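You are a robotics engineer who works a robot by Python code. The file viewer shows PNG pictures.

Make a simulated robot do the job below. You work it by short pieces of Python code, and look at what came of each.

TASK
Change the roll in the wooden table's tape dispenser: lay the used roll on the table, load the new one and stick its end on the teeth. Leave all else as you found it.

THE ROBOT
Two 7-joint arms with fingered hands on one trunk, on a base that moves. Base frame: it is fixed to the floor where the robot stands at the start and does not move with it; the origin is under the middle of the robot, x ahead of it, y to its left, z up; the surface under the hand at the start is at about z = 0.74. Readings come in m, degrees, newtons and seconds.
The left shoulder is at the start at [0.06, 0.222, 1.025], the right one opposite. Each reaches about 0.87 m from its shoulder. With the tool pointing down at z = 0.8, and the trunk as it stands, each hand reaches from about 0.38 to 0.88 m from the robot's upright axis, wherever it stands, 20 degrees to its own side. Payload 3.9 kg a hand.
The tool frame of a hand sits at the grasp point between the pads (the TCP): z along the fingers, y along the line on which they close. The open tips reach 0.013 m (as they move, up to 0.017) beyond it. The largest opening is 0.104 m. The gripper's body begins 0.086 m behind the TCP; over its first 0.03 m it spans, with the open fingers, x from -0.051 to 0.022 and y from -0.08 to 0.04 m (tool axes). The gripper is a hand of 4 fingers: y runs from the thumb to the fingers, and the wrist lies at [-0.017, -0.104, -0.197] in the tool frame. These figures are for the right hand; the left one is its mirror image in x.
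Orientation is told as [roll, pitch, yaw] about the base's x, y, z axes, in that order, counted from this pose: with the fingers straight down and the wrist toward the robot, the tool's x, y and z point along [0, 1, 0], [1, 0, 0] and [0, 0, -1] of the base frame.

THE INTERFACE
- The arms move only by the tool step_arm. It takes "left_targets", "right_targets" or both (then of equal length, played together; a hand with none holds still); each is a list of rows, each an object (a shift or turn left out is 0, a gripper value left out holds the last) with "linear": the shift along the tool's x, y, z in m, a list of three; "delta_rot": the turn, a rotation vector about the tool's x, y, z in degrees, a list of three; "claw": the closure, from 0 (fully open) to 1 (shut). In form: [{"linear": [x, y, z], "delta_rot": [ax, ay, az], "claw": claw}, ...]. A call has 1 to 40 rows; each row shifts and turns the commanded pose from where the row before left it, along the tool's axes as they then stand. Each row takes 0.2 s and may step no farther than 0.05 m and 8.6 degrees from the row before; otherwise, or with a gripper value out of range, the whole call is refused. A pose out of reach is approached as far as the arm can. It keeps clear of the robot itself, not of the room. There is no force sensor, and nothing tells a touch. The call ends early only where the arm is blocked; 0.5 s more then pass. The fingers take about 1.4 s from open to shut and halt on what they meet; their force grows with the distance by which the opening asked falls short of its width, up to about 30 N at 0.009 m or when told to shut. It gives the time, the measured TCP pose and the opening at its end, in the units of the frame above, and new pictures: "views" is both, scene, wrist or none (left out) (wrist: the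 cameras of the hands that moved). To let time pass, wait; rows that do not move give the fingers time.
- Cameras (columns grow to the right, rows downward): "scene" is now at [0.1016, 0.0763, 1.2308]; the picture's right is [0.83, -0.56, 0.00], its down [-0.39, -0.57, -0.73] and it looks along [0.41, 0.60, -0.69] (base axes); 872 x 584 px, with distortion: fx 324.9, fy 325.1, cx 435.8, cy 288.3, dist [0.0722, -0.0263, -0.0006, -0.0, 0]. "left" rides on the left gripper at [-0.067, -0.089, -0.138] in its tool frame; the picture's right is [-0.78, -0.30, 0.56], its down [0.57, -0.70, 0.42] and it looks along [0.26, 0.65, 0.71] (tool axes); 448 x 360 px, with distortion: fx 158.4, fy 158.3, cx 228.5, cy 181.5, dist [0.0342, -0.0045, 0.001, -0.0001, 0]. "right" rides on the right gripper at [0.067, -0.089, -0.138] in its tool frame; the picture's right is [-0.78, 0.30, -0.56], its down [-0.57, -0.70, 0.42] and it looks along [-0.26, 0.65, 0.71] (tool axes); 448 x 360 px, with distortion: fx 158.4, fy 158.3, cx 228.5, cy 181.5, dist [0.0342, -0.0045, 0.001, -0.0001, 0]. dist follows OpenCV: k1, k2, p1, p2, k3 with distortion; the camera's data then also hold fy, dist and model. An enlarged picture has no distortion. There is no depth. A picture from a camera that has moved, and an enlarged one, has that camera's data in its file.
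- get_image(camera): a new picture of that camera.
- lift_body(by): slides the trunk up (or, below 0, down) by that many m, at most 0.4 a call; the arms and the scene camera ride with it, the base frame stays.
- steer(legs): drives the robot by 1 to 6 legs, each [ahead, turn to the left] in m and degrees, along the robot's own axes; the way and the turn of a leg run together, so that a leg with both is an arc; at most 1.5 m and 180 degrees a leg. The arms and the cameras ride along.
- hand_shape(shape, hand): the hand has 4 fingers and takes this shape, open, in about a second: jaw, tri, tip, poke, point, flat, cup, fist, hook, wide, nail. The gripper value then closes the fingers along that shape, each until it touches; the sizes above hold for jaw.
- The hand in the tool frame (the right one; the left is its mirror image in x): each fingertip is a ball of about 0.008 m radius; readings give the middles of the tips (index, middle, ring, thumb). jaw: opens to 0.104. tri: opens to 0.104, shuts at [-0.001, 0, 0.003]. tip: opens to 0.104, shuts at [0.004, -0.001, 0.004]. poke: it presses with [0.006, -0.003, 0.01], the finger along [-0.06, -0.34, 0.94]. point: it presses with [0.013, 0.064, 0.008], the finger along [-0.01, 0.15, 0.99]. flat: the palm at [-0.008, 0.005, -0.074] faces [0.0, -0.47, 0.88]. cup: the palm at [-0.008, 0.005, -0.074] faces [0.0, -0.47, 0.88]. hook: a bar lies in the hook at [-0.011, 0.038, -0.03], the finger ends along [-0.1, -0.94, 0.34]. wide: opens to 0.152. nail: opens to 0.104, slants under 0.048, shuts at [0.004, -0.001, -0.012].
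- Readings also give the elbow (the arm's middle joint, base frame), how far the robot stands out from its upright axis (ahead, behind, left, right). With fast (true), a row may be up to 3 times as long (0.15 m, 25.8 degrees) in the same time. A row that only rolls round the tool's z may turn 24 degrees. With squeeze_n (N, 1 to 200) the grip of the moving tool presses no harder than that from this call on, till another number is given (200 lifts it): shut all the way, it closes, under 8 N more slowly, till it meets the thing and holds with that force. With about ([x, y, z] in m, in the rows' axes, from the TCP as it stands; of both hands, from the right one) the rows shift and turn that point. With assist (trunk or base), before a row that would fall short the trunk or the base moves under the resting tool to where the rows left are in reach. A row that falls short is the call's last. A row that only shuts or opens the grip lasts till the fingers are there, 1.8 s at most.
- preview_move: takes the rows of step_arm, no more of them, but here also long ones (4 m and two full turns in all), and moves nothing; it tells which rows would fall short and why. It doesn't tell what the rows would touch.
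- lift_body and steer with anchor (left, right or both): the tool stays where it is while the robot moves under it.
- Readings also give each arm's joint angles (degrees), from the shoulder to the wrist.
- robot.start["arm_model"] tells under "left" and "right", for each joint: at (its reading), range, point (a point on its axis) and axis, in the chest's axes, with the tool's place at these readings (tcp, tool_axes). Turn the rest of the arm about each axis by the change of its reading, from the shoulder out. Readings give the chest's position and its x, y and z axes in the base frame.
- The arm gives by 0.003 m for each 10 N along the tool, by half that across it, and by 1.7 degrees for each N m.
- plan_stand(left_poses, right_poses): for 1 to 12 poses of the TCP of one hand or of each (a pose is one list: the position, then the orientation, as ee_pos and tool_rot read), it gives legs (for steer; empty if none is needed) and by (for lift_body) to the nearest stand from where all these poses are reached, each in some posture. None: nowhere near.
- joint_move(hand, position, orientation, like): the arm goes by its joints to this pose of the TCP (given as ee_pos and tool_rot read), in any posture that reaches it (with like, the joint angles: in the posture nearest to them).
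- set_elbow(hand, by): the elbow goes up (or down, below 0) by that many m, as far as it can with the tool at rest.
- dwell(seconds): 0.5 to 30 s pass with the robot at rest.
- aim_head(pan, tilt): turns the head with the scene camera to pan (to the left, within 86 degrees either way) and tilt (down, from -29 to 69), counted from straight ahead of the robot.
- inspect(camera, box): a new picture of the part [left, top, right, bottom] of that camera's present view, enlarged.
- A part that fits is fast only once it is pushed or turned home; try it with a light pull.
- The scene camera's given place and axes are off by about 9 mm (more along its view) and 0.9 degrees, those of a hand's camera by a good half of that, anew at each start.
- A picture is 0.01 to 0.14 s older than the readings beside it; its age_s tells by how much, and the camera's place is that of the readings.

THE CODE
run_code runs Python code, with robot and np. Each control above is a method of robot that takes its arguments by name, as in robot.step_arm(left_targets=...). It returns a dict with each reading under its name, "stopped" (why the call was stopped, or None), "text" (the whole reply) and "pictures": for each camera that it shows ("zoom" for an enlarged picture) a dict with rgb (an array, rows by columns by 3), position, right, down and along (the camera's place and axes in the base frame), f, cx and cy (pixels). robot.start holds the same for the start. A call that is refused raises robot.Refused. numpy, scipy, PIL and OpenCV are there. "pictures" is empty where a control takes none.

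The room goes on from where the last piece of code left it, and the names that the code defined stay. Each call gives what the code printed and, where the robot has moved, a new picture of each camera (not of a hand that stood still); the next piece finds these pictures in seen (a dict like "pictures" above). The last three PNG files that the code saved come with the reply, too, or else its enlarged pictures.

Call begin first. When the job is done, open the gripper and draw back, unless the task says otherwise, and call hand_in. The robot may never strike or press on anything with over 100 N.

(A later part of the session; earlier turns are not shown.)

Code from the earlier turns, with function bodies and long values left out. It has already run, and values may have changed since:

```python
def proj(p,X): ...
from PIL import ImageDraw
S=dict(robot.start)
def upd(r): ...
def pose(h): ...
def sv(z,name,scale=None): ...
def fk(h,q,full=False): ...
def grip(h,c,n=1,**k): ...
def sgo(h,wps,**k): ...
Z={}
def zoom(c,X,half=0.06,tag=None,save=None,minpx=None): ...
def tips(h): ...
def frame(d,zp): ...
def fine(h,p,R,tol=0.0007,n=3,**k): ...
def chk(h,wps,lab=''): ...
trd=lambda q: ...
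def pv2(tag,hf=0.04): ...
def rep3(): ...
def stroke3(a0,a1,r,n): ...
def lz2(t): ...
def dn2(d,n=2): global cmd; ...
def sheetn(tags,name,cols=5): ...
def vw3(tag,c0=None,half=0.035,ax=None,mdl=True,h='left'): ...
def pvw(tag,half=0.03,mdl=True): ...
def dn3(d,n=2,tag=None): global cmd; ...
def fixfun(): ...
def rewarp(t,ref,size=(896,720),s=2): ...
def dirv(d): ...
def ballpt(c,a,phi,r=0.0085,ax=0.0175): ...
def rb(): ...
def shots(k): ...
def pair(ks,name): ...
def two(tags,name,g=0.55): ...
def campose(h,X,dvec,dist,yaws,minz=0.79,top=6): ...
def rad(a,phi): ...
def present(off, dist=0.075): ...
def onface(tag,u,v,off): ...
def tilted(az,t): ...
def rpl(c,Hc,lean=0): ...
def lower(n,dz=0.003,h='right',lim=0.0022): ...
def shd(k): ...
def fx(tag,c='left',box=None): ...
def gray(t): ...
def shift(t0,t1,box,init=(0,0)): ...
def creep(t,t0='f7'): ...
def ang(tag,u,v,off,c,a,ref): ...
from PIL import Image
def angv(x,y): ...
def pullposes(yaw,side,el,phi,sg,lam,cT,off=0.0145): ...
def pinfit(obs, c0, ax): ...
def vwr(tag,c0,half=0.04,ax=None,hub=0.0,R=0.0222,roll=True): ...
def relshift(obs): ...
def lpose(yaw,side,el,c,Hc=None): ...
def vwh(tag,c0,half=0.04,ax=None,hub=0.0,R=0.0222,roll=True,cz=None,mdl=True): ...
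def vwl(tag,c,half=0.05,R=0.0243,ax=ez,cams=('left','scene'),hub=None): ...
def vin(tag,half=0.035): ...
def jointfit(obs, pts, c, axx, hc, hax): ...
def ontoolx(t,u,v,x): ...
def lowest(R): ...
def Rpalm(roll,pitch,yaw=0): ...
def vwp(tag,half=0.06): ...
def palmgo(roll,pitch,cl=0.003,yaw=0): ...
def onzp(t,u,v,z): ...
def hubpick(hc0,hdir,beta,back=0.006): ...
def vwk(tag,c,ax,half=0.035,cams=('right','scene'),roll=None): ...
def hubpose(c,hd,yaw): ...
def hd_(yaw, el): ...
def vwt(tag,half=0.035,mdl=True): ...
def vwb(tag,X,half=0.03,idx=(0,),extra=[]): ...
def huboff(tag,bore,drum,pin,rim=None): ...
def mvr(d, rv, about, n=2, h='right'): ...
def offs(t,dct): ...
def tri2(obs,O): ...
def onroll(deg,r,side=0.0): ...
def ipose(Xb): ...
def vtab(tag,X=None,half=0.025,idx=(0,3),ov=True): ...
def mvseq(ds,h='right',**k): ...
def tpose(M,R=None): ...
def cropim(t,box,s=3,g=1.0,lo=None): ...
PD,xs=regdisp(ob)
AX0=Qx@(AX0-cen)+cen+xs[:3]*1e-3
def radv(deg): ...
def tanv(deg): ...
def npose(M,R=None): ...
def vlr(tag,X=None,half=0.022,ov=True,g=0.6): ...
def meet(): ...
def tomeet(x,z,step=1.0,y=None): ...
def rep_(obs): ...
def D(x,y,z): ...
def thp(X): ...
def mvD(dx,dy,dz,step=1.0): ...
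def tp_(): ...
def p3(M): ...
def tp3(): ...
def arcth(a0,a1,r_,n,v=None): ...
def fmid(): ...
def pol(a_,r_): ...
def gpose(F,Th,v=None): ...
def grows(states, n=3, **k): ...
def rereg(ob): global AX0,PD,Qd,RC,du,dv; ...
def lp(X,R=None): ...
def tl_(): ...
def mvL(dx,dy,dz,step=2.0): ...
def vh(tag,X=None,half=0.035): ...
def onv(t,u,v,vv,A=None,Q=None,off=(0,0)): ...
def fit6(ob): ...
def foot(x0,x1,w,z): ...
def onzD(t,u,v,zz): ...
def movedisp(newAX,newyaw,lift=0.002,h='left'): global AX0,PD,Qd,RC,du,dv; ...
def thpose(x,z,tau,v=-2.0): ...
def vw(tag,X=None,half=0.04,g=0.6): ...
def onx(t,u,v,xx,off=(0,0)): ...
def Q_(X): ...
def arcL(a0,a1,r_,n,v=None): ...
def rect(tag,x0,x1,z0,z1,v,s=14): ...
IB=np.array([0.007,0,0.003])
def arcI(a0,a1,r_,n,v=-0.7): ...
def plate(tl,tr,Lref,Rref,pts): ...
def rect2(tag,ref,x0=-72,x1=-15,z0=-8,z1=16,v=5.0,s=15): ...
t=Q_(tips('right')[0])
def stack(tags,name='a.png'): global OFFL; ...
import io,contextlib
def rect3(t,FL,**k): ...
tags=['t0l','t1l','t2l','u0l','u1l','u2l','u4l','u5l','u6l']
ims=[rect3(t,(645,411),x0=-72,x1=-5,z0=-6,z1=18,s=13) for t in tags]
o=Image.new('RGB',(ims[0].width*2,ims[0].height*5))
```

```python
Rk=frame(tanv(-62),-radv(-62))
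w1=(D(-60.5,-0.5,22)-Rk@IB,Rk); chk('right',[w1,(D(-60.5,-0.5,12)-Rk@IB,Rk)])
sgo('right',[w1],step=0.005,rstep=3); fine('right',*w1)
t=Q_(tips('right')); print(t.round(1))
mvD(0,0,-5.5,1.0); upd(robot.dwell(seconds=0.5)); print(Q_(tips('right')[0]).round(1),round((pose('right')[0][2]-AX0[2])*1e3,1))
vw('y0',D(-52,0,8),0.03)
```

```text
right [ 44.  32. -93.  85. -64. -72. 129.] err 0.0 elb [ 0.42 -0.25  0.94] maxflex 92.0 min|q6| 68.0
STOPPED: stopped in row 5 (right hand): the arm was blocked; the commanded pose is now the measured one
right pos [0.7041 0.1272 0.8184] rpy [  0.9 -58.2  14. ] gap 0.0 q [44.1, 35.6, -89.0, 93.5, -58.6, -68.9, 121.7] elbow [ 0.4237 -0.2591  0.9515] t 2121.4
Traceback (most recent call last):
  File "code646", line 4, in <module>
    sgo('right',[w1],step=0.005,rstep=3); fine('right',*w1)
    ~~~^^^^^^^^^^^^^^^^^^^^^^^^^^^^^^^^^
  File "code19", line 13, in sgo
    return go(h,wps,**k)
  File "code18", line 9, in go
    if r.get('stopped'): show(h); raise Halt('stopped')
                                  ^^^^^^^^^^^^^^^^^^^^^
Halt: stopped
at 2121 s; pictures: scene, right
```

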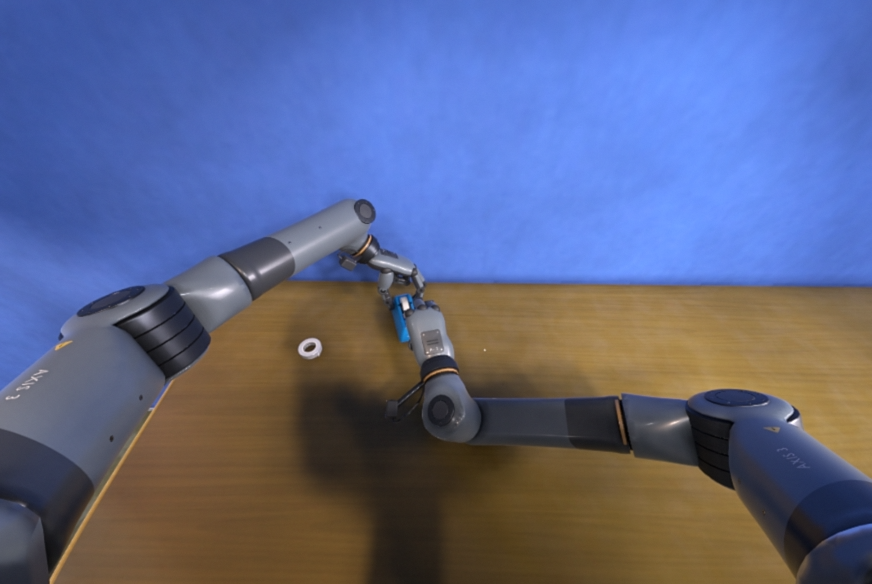

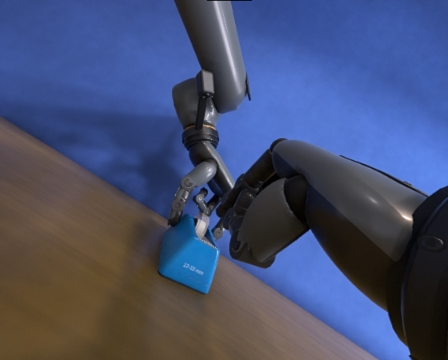

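```python
Rk=frame(tanv(-48),-radv(-48))
w0=(D(-62,-0.5,42)-Rk@IB,Rk); w1=(D(-60.0,-0.5,22)-Rk@IB,Rk)
sgo('right',[w0,w1],step=0.005,rstep=3); fine('right',*w1)
print(Q_(tips('right')).round(1))
vw('y0',D(-48,0,8),0.03)
```

```text
right pos [0.7035 0.1255 0.7994] rpy [ -0.4 -48.   14.9] gap 0.0 q [43.5, 36.5, -87.1, 97.1, -47.8, -64.3, 113.7] elbow [ 0.4208 -0.2645  0.9523] t 2123.7
right pos [0.7057 0.127  0.8003] rpy [ -0.1 -48.3  14.7] gap 0.0 q [44.2, 36.4, -87.7, 96.7, -47.8, -64.6, 114.5] elbow [ 0.4217 -0.263   0.9535] t 2126.6
[[ -58.3    0.6   22.6]
 [ -97.8  -17.4   52.2]
 [-105.4  -36.9   55.4]
 [ -92.6    1.2   48.5]]
at 2127 s; pictures: scene, right, a.png
```

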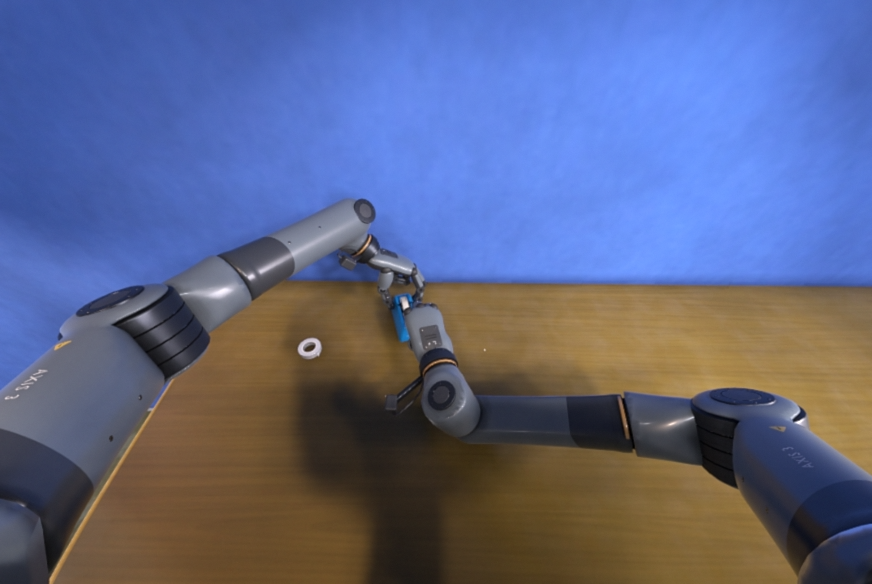

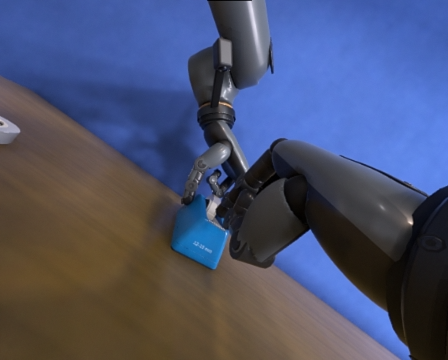

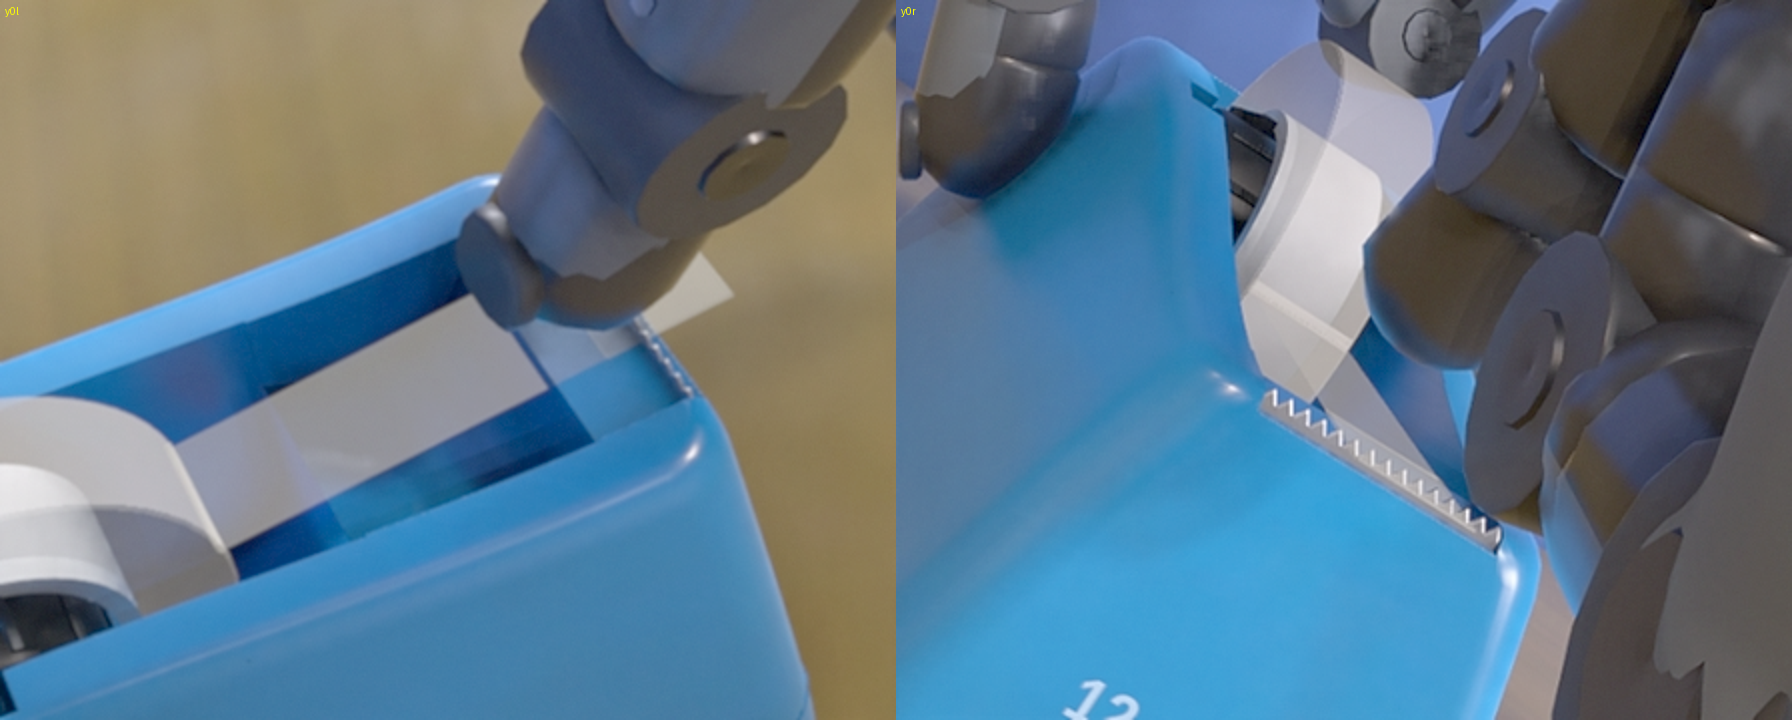

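```python
def wr(q):
    o=fk('right',np.array(q),True); P=np.array(o[2]); print(P[3:].round(3).tolist(), 'tcp',np.round(o[0],3), 'cam',(o[0]+o[1]@np.array([0.067,-0.089,-0.138])).round(3))
wr([44.8,35.8,-90.2,93.9,-51.4,-65.8,119.1]); wr([44,32,-93,85,-64,-72,129]); wr([44.1,35.6,-89.0,93.5,-58.6,-68.9,121.7]); wr(S['right_joint angles'])
p,R=pose('right'); Xc=p+R@np.array([0.067,-0.089,-0.138])
z=zoom('scene',(Xc+p+R@np.array([0,-0.13,-0.24]))/2,0.13,'ws',minpx=13); sv(z,'a.png')
```

```text
[[0.424, -0.26, 0.954], [0.463, -0.178, 0.887], [0.497, 0.054, 0.834], [0.55, 0.068, 0.831]] tcp [0.703 0.126 0.79 ] cam [0.529 0.149 0.808]
[[0.422, -0.244, 0.942], [0.463, -0.17, 0.867], [0.491, 0.055, 0.788], [0.543, 0.069, 0.796]] tcp [0.702 0.128 0.786] cam [0.526 0.151 0.773]
[[0.422, -0.259, 0.951], [0.462, -0.178, 0.885], [0.493, 0.055, 0.833], [0.546, 0.068, 0.838]] tcp [0.703 0.127 0.818] cam [0.528 0.15  0.816]
[[0.422, -0.263, 0.954], [0.461, -0.177, 0.891], [0.5, 0.056, 0.852], [0.553, 0.07, 0.848]] tcp [0.705 0.127 0.8  ] cam [0.531 0.151 0.825]
at 2127 s; pictures: a.png
```

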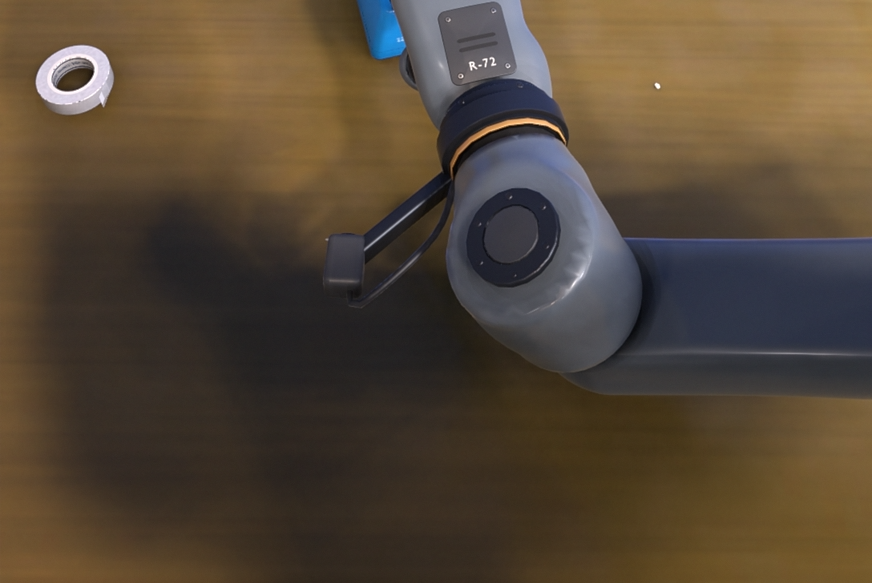

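```python
Rk=frame(tanv(-38),-radv(-38))
w1=(D(-60.5,-0.5,21)-Rk@IB,Rk)
sgo('right',[w1],step=0.005,rstep=2.5); fine('right',*w1); wr(S['right_joint angles'])
t=Q_(tips('right')[0]); print(t.round(1))
mvD(0,0,-4.5,0.9); tags=[]
for i in range(6):
    upd(robot.dwell(seconds=0.5)); tg='z%dl'%i; zoom('left',D(-46,0,8),0.028,tg,minpx=11); tags.append(tg)
    t=Q_(tips('right')[0]); print(tg,t.round(1),round((pose('right')[0][2]-AX0[2])*1e3,1))
    if t[0]<-64 or i==5: break
    mvD(0,0,-1.3,0.65)
stack(tags)
```

```text
right pos [0.7041 0.1246 0.7972] rpy [  0.1 -38.   14.8] gap 0.0 q [45.4, 37.8, -85.2, 102.3, -32.7, -62.7, 104.3] elbow [ 0.429  -0.268   0.9614] t 2128.1
right pos [0.705  0.1262 0.8   ] rpy [ -0.1 -38.   14.6] gap 0.0 q [45.4, 37.8, -85.1, 102.2, -32.7, -62.6, 104.3] elbow [ 0.4241 -0.2687  0.9641] t 2130.2
[[0.426, -0.267, 0.962], [0.465, -0.176, 0.908], [0.512, 0.058, 0.889], [0.564, 0.072, 0.875]] tcp [0.705 0.126 0.798] cam [0.538 0.151 0.852]
[-59.6  -0.   21.9]
z0l [-59.1  -0.7  16.6] 19.0
z1l [-60.7  -1.5  16. ] 18.4
z2l [-61.3   0.   14.5] 16.9
z3l [-59.9  -0.8  13.8] 16.2
z4l [-60.2  -0.7  13.3] 15.7
z5l [-59.4   0.5  12.6] 15.0
at 2139 s; pictures: scene, right, a.png
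```

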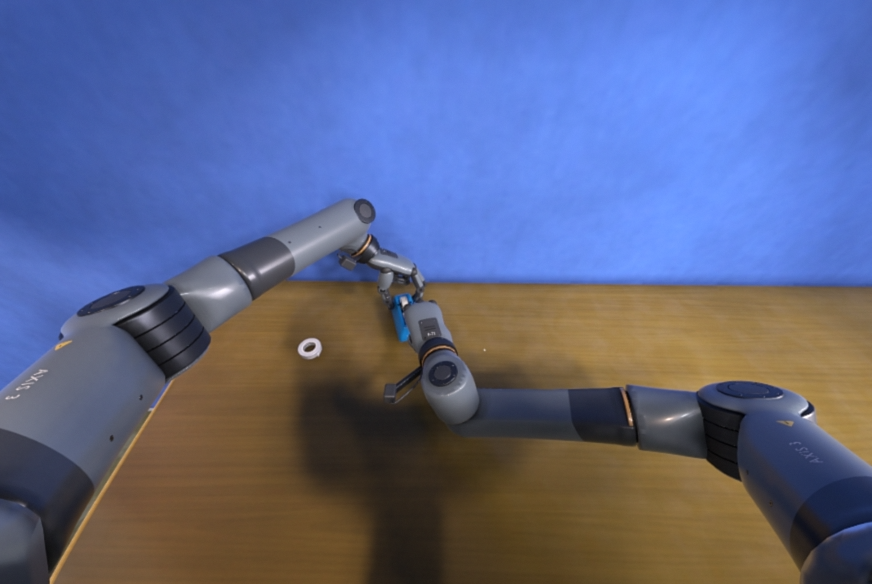

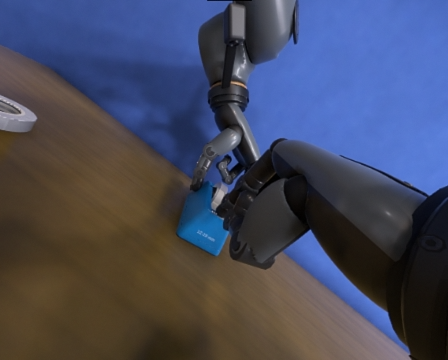

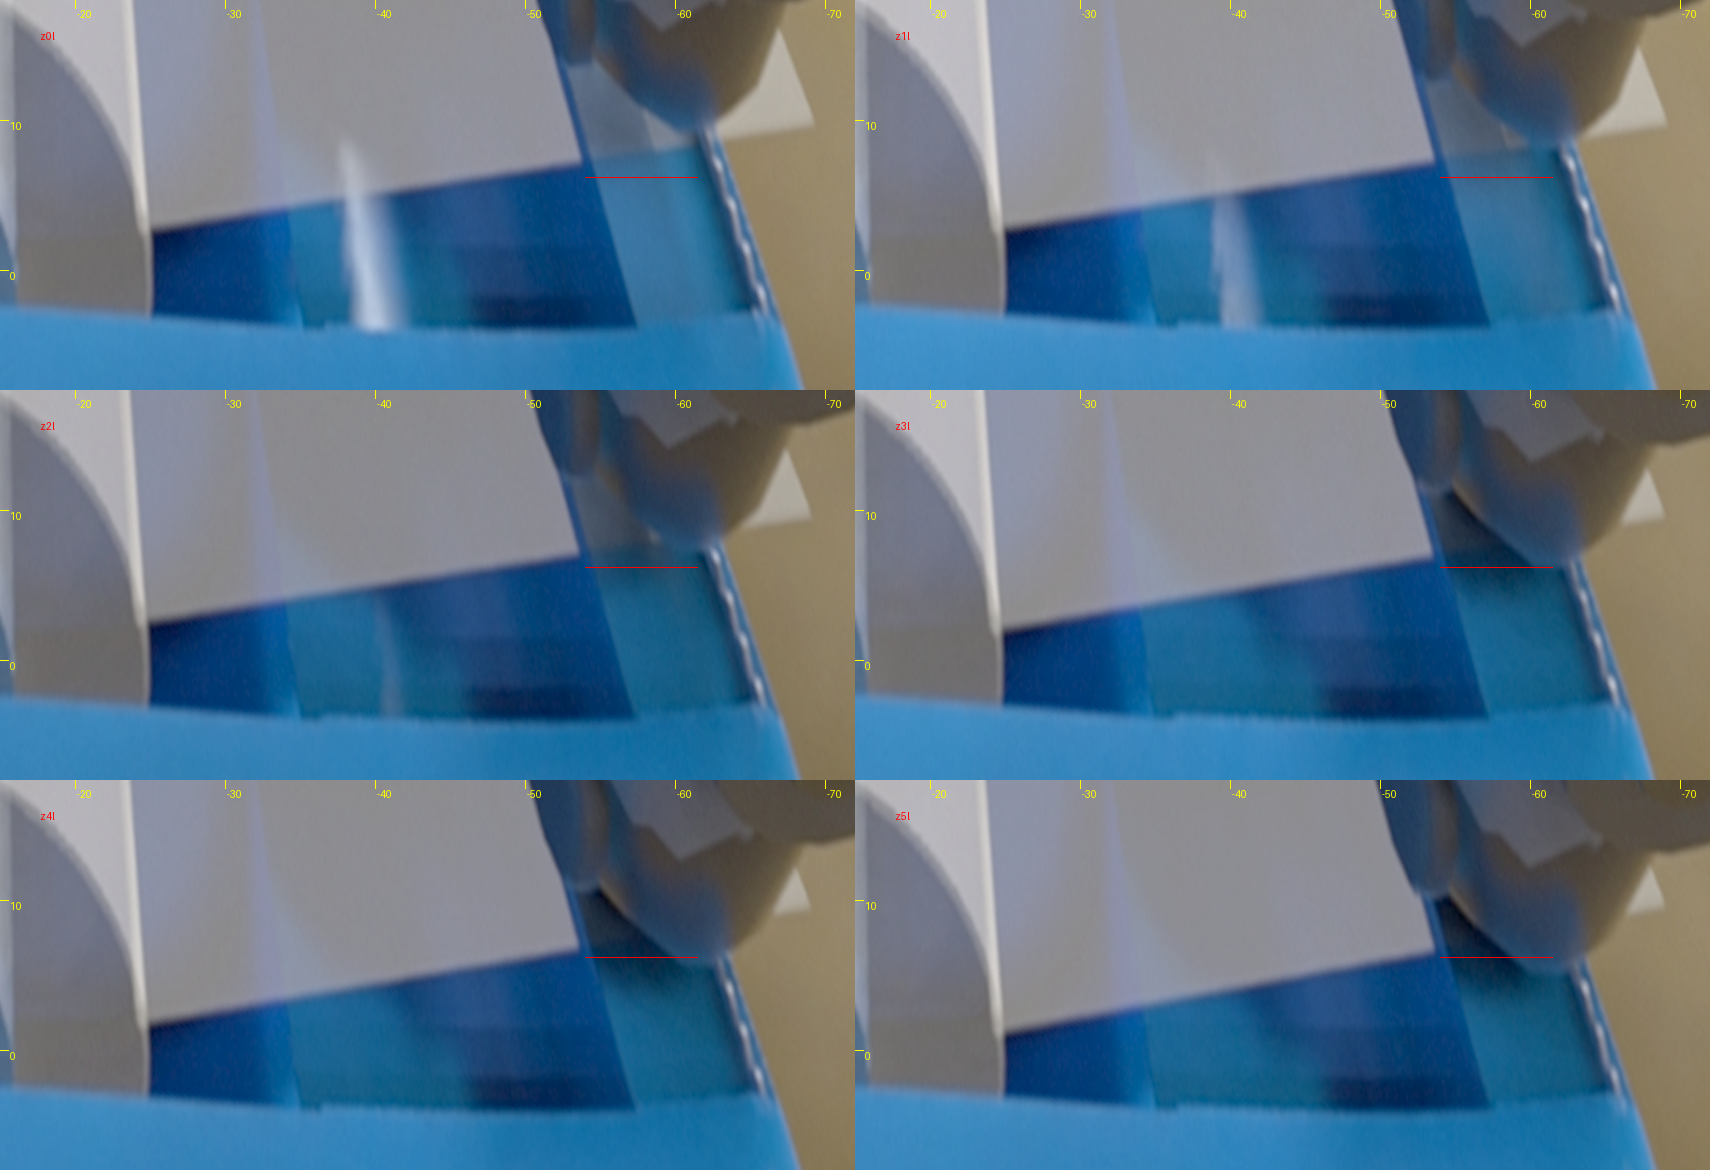

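```python
tags=[]
def st_(tg,dw=0.5):
    upd(robot.dwell(seconds=dw)); zoom('left',D(-46,0,8),0.028,tg,minpx=11); tags.append(tg)
    print(tg,Q_(tips('right')[0]).round(1),round((pose('right')[0][2]-AX0[2])*1e3,1))
mvD(0,0,-2,0.65); st_('a0l',2.5)
mvD(0,0,3,0.75); st_('a1l')
mvD(0,0,3,0.75); st_('a2l')
mvD(0,0,3,0.75); st_('a3l')
mvD(0,0,8,1.5); st_('a4l'); st_('a5l',3)
stack(tags)
```

```text
a0l [-58.7  -0.7  12.3] 14.1
a1l [-59.2   0.4  12.1] 14.0
a2l [-58.9  -1.5  14.8] 17.0
a3l [-60.1  -1.1  17.2] 19.3
a4l [-60.4  -0.3  26. ] 28.1
a5l [-60.5  -0.1  26. ] 28.1
at 2154 s; pictures: scene, right, a.png
```

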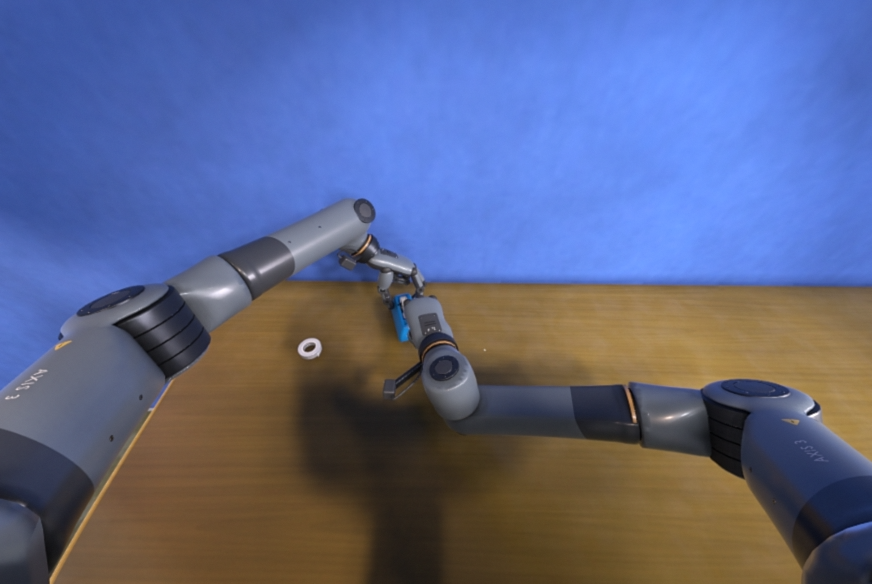

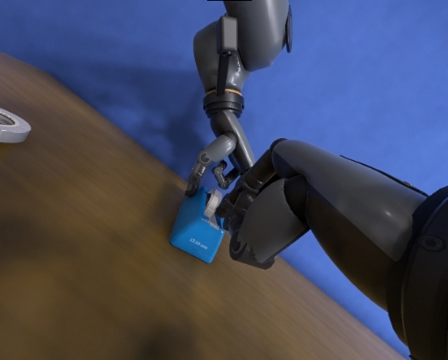

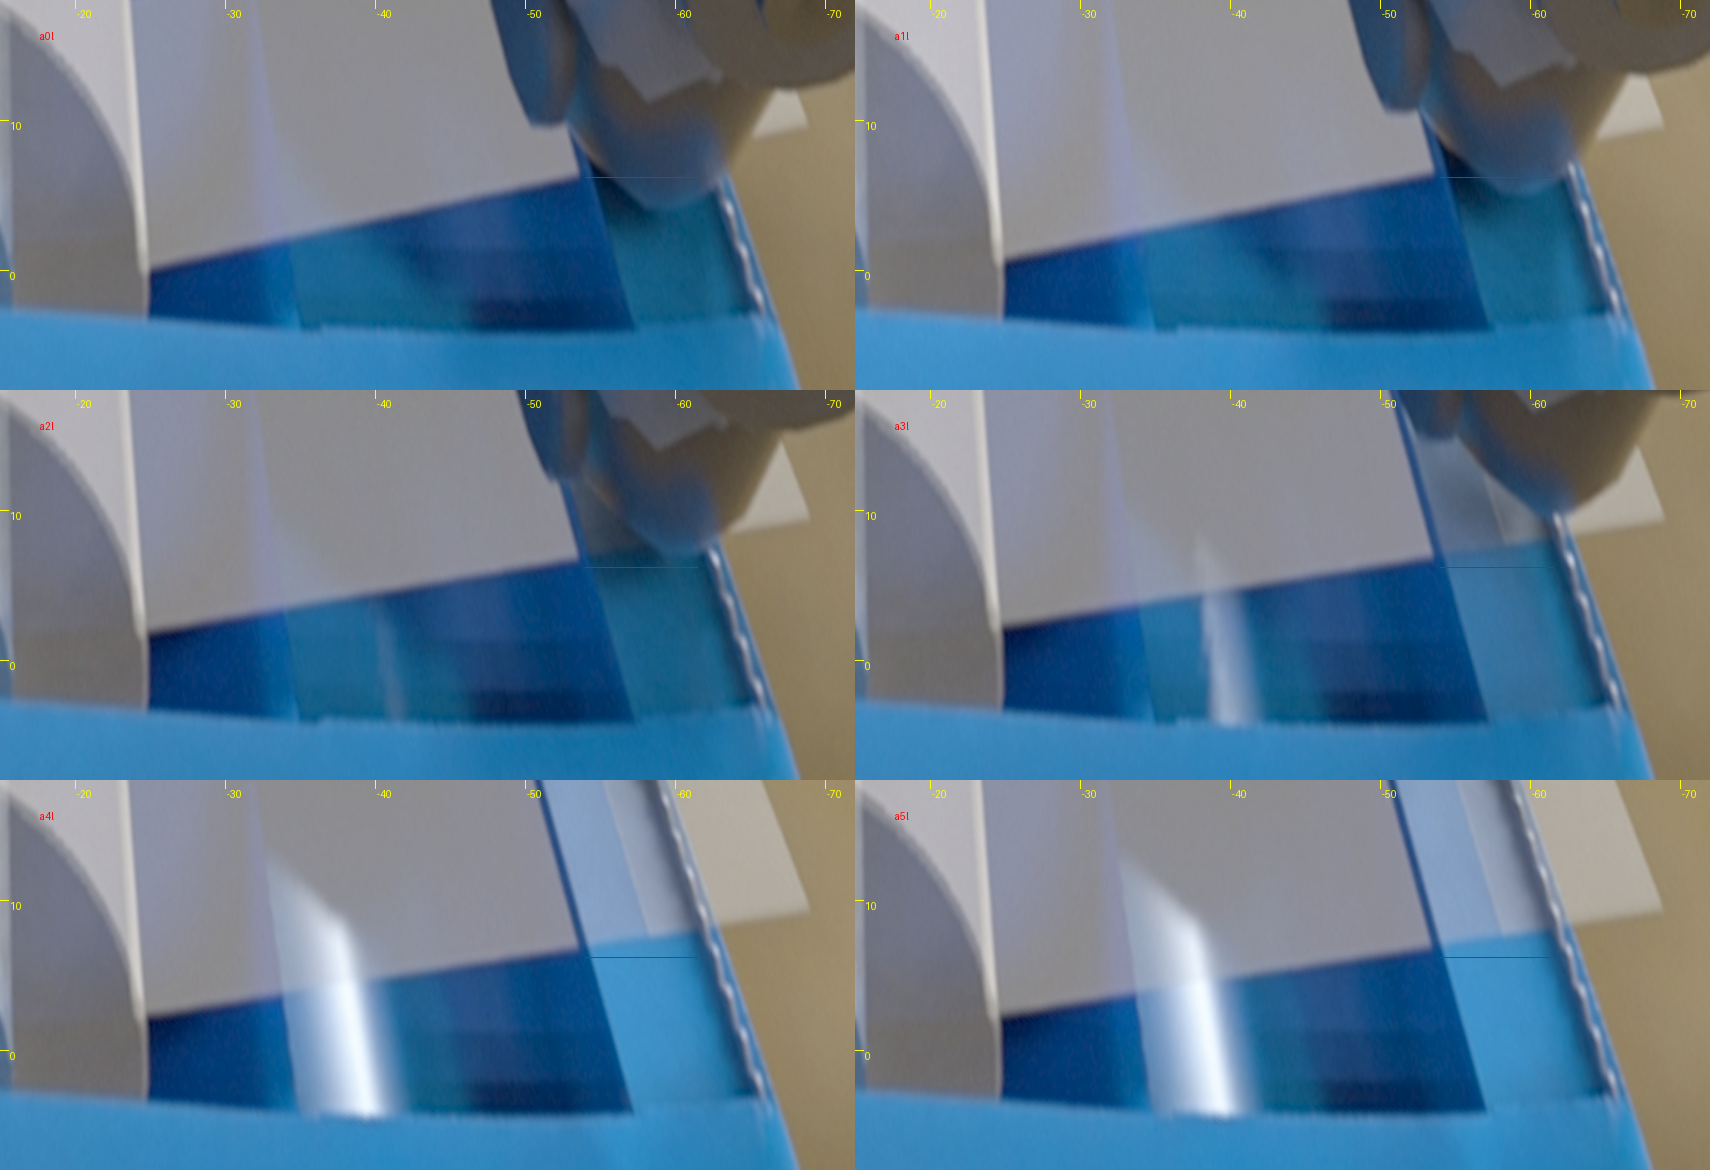

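```python
mvD(-14,0,10,3.0)
grip('left',0.45); upd(robot.dwell(seconds=0.5))
mvL(0,0,47,4.0); t=tl_()[3]
mvL(4-t[0],-1.3-t[1],40-t[2],4.0); t=tl_()[3]
mvL(3-t[0],-1.3-t[1],35.5-t[2],1.0); t=tl_()[3]
vw('b0',D(-30,0,12),0.045)
```

```text
L idx [ 10.1 -35.7  40.6] thumb [15.3 38.6 39.7]
L idx [ -0.6 -78.   41.5] thumb [ 4.7 -3.7 40.6]
L idx [ -2.7 -75.1  36.3] thumb [ 2.7 -0.9 35.5]
at 2165 s; pictures: scene, right, left, a.png
```

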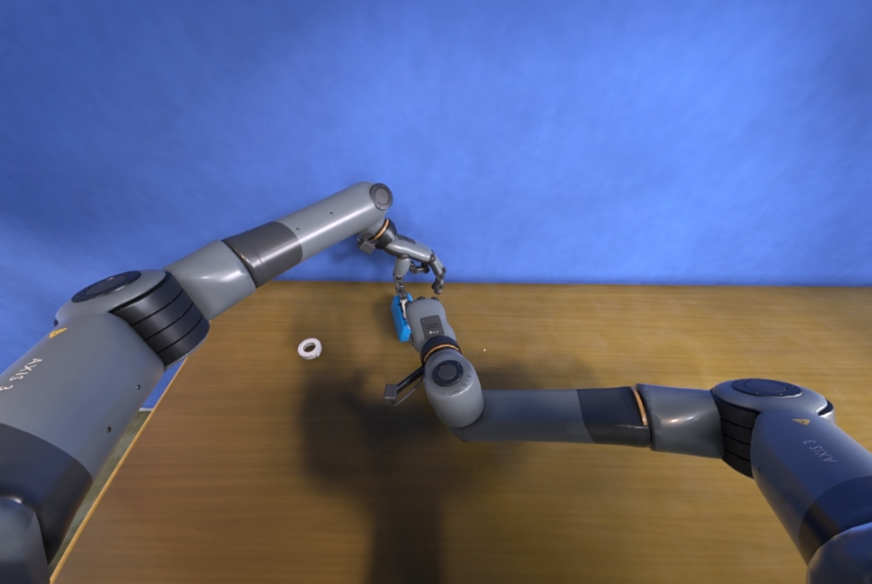

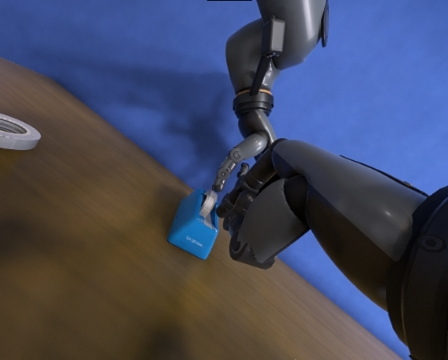

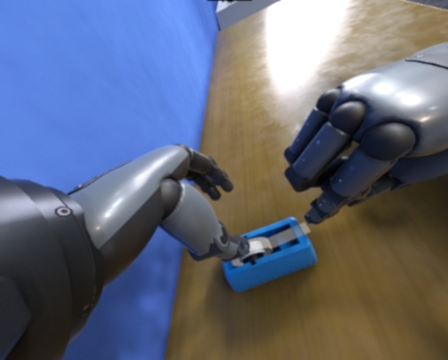

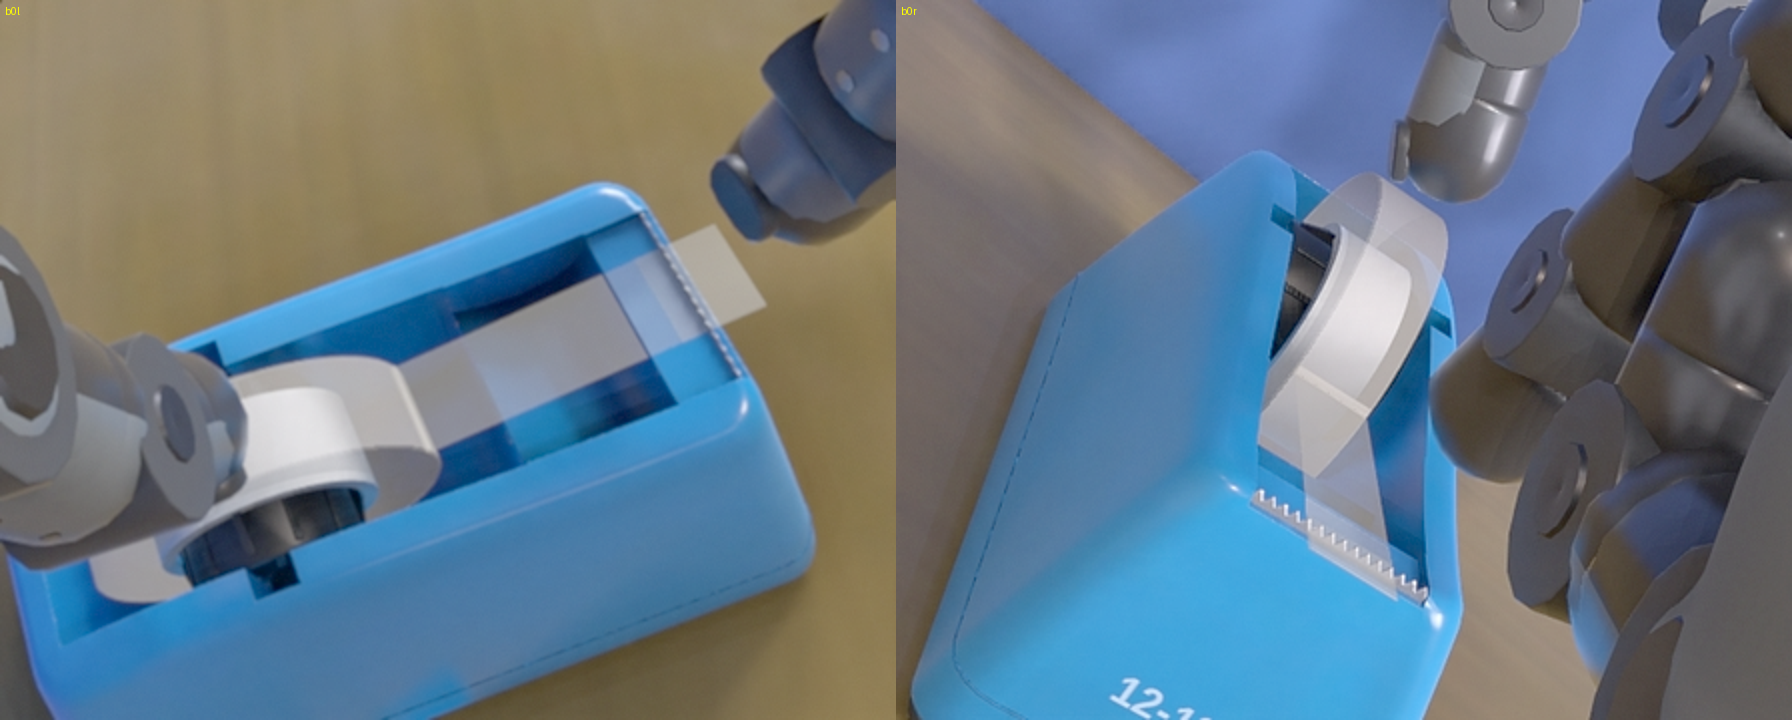

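```python
def shot(tg): zoom('right',D(-50,0,8),0.019,tg,minpx=9); return tg
def grid(tags,name='a.png',g=0.7,nc=3,sz=(640,514)):
    ims=[Image.fromarray((255*(Z[t]['rgb']/255.)**g).astype(np.uint8)).resize(sz,Image.BICUBIC) for t in tags]
    o=Image.new('RGB',(sz[0]*nc,sz[1]*((len(ims)+nc-1)//nc)))
    for i,im in enumerate(ims): ImageDraw.Draw(im).text((5,5),tags[i],fill=(255,255,0)); o.paste(im,(sz[0]*(i%nc),sz[1]*(i//nc)))
    o.save(name)
tg=[shot('c0')]
mvL(0,0,-3.4,0.7); upd(robot.dwell(seconds=0.5)); tg.append(shot('c1')); tl_()
for i in range(4):
    mvL(0.8,0,-0.1,0.4); upd(robot.dwell(seconds=0.5)); tg.append(shot('c%d'%(i+2))); tl_()
grid(tg)
```

```text
L idx [ -0.6 -75.9  33.3] thumb [ 4.6 -1.6 32.7]
L idx [ -0.6 -76.   33.3] thumb [ 4.7 -1.8 32.7]
L idx [  0.9 -74.1  34.9] thumb [ 5.2 -1.6 33.6]
L idx [ -0.4 -74.9  34.9] thumb [ 3.2 -1.1 34.2]
L idx [  2.4 -73.7  33.8] thumb [ 7.3 -0.5 32.2]
at 2173 s; pictures: scene, left, a.png
```

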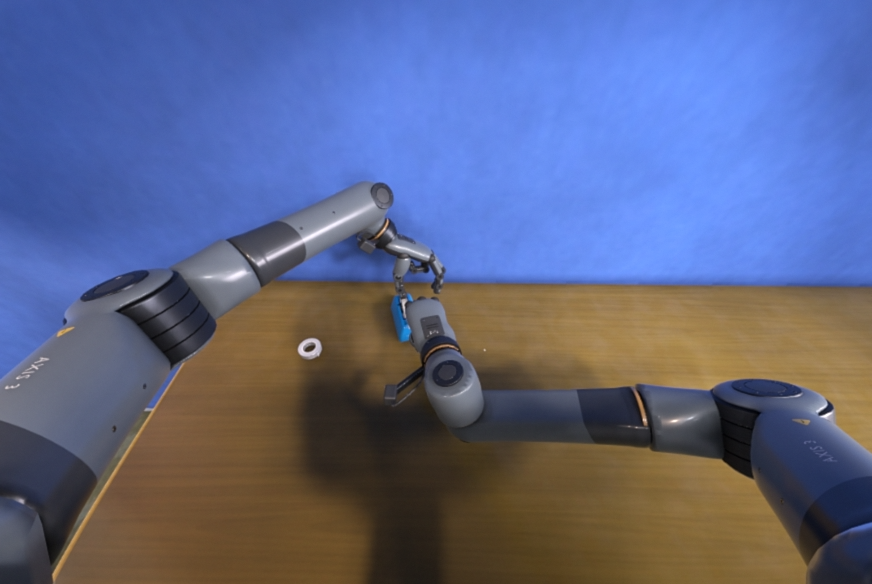

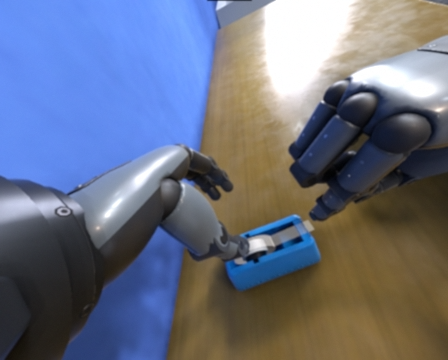

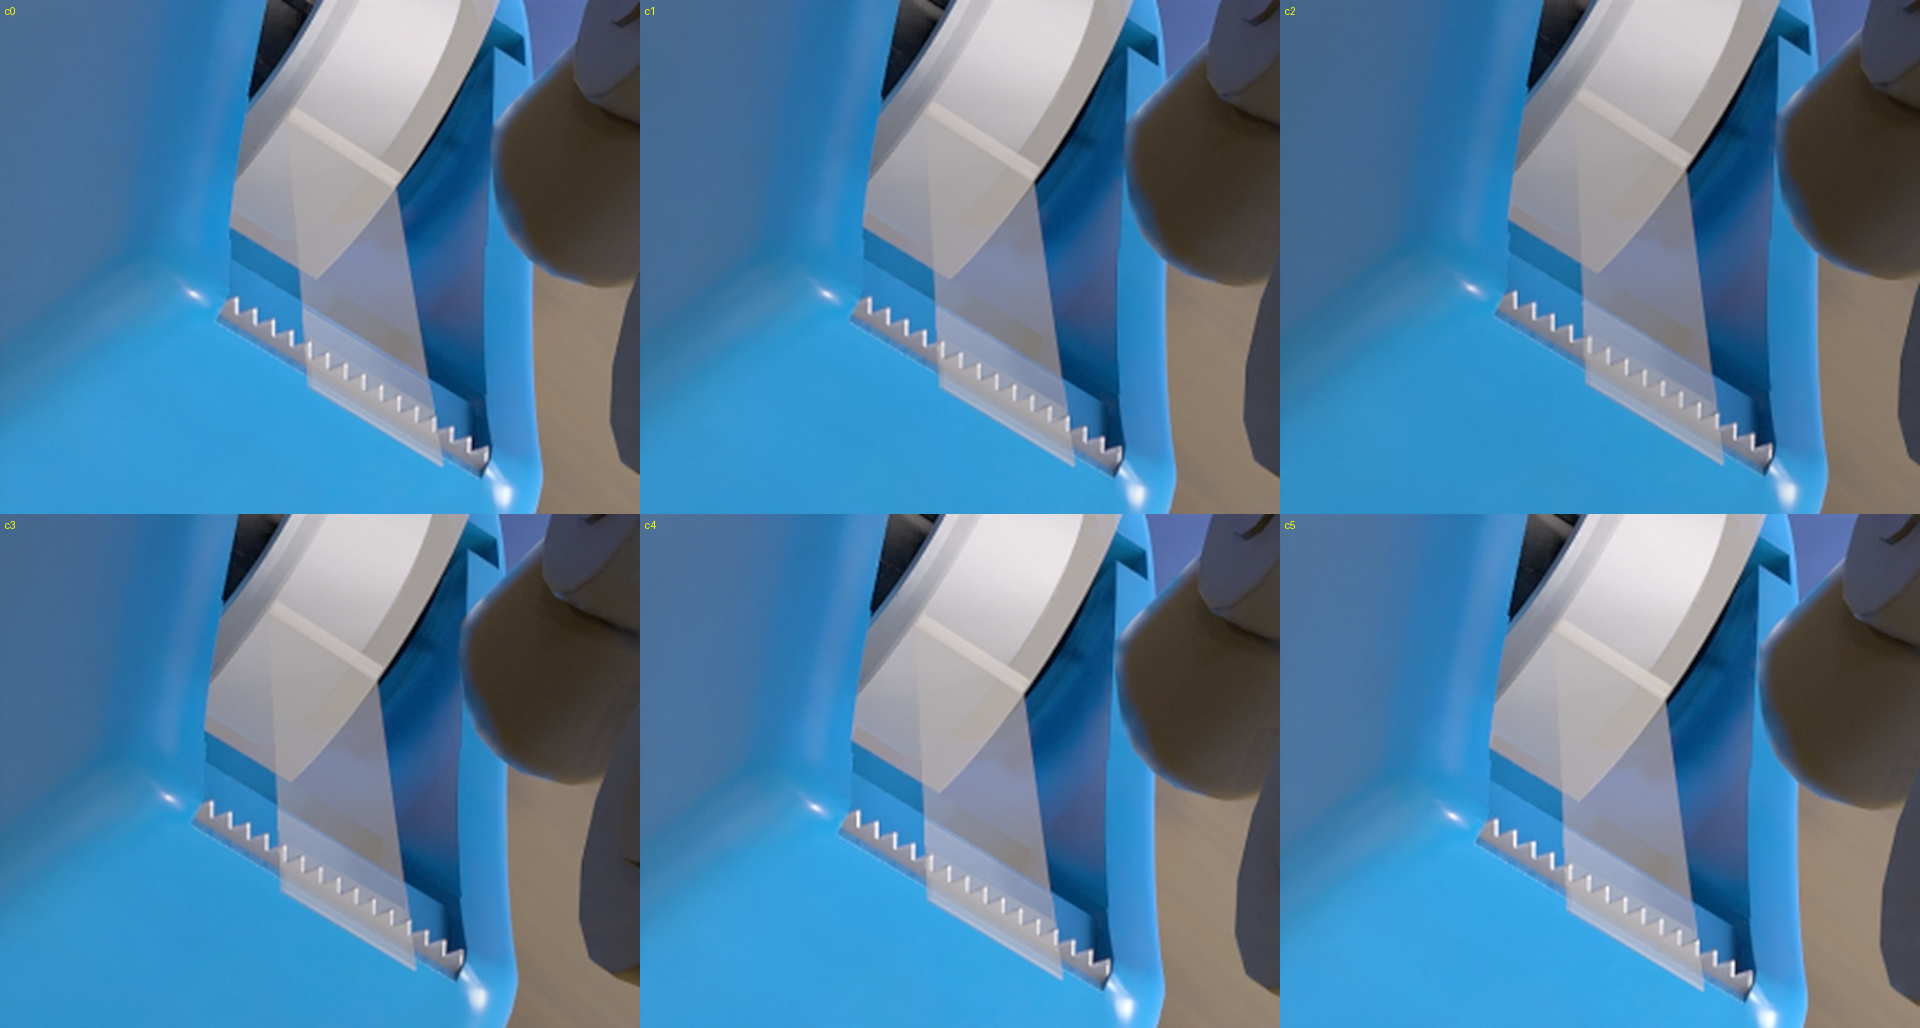

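```python
tg=[]
mvL(0,0,-0.9,0.45); upd(robot.dwell(seconds=0.5)); tg.append(shot('d0')); tl_()
for i in range(5):
    mvL(1.2,0,-0.35-0.04*i,0.4); upd(robot.dwell(seconds=0.5)); tg.append(shot('d%d'%(i+1))); tl_()
grid(tg)
```

```text
L idx [  2.6 -74.2  33.6] thumb [ 7.2  0.2 32.7]
L idx [  2.8 -73.7  33.5] thumb [ 7.9 -0.3 32.9]
L idx [  4.4 -73.3  31.1] thumb [ 8.4  0.5 30.3]
L idx [  5.8 -74.1  31.6] thumb [ 9.8 -0.3 30.8]
L idx [  6.7 -73.9  31.7] thumb [12.8 -0.5 31.1]
L idx [  8.3 -74.5  31.6] thumb [12.7 -0.  30.9]
at 2181 s; pictures: scene, left, a.png
```

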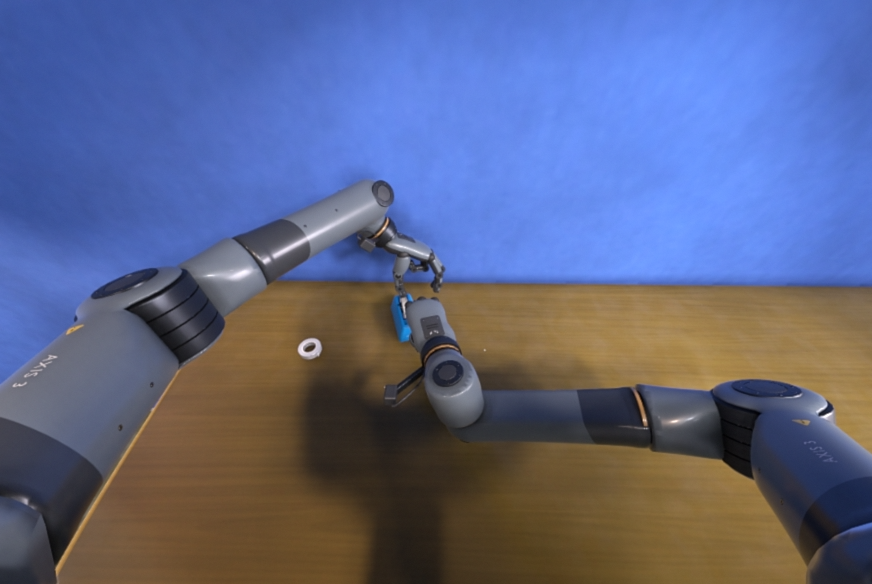

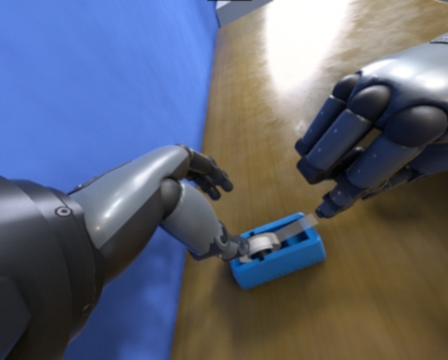

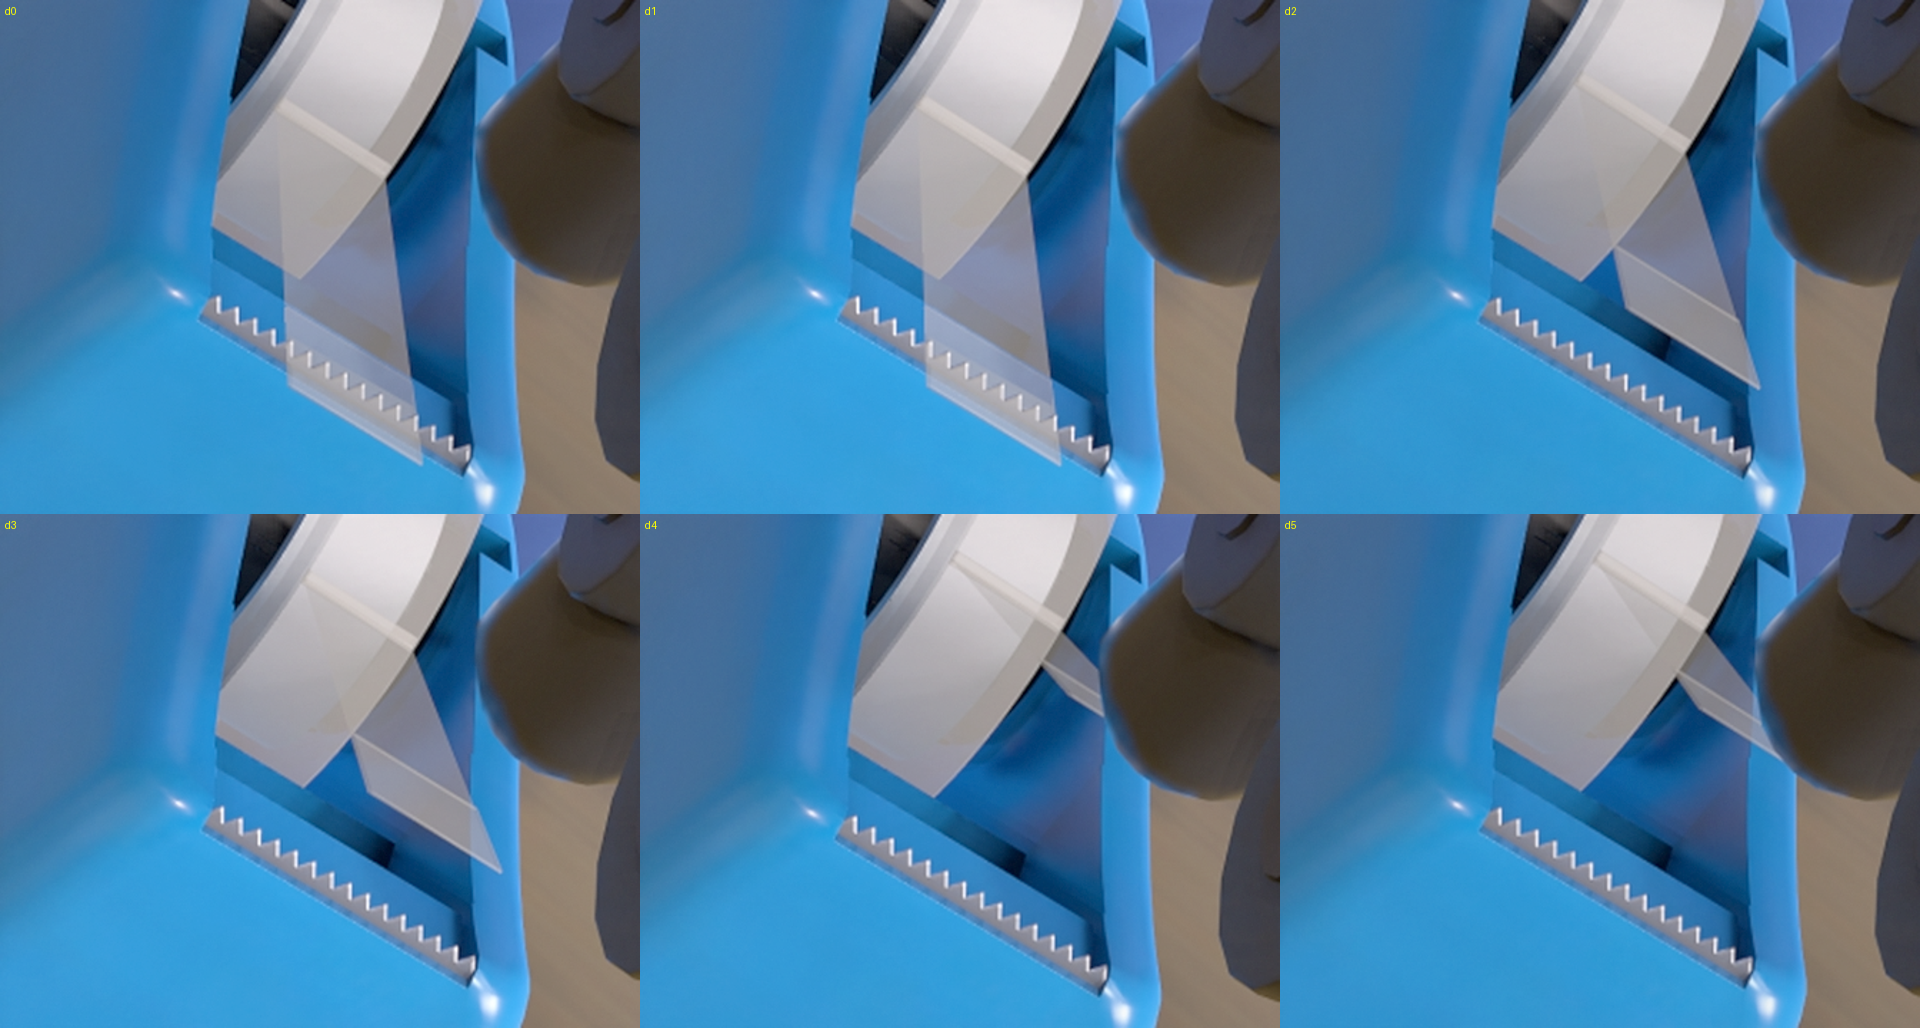

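```python
aL=22.0
def stepL(ds,inw=0.0):
    global aL
    a_=np.radians(aL+np.degrees(ds/32.3)/2); tg_=np.array([np.cos(a_),0,-np.sin(a_)]); rd=np.array([np.sin(a_),0,np.cos(a_)])
    mvL(*(tg_*ds-rd*inw),0.35); aL+=np.degrees(ds/32.3); upd(robot.dwell(seconds=0.5))
tg=[]
stepL(-3.0,0.3); tg.append(shot('e0'))
for i in range(5):
    stepL(-1.2); tg.append(shot('e%d'%(i+1)))
tl_()
grid(tg)
```

```text
L idx [ -0.7 -74.7  33.4] thumb [ 4.4 -1.3 33.1]
at 2193 s; pictures: scene, left, a.png
```

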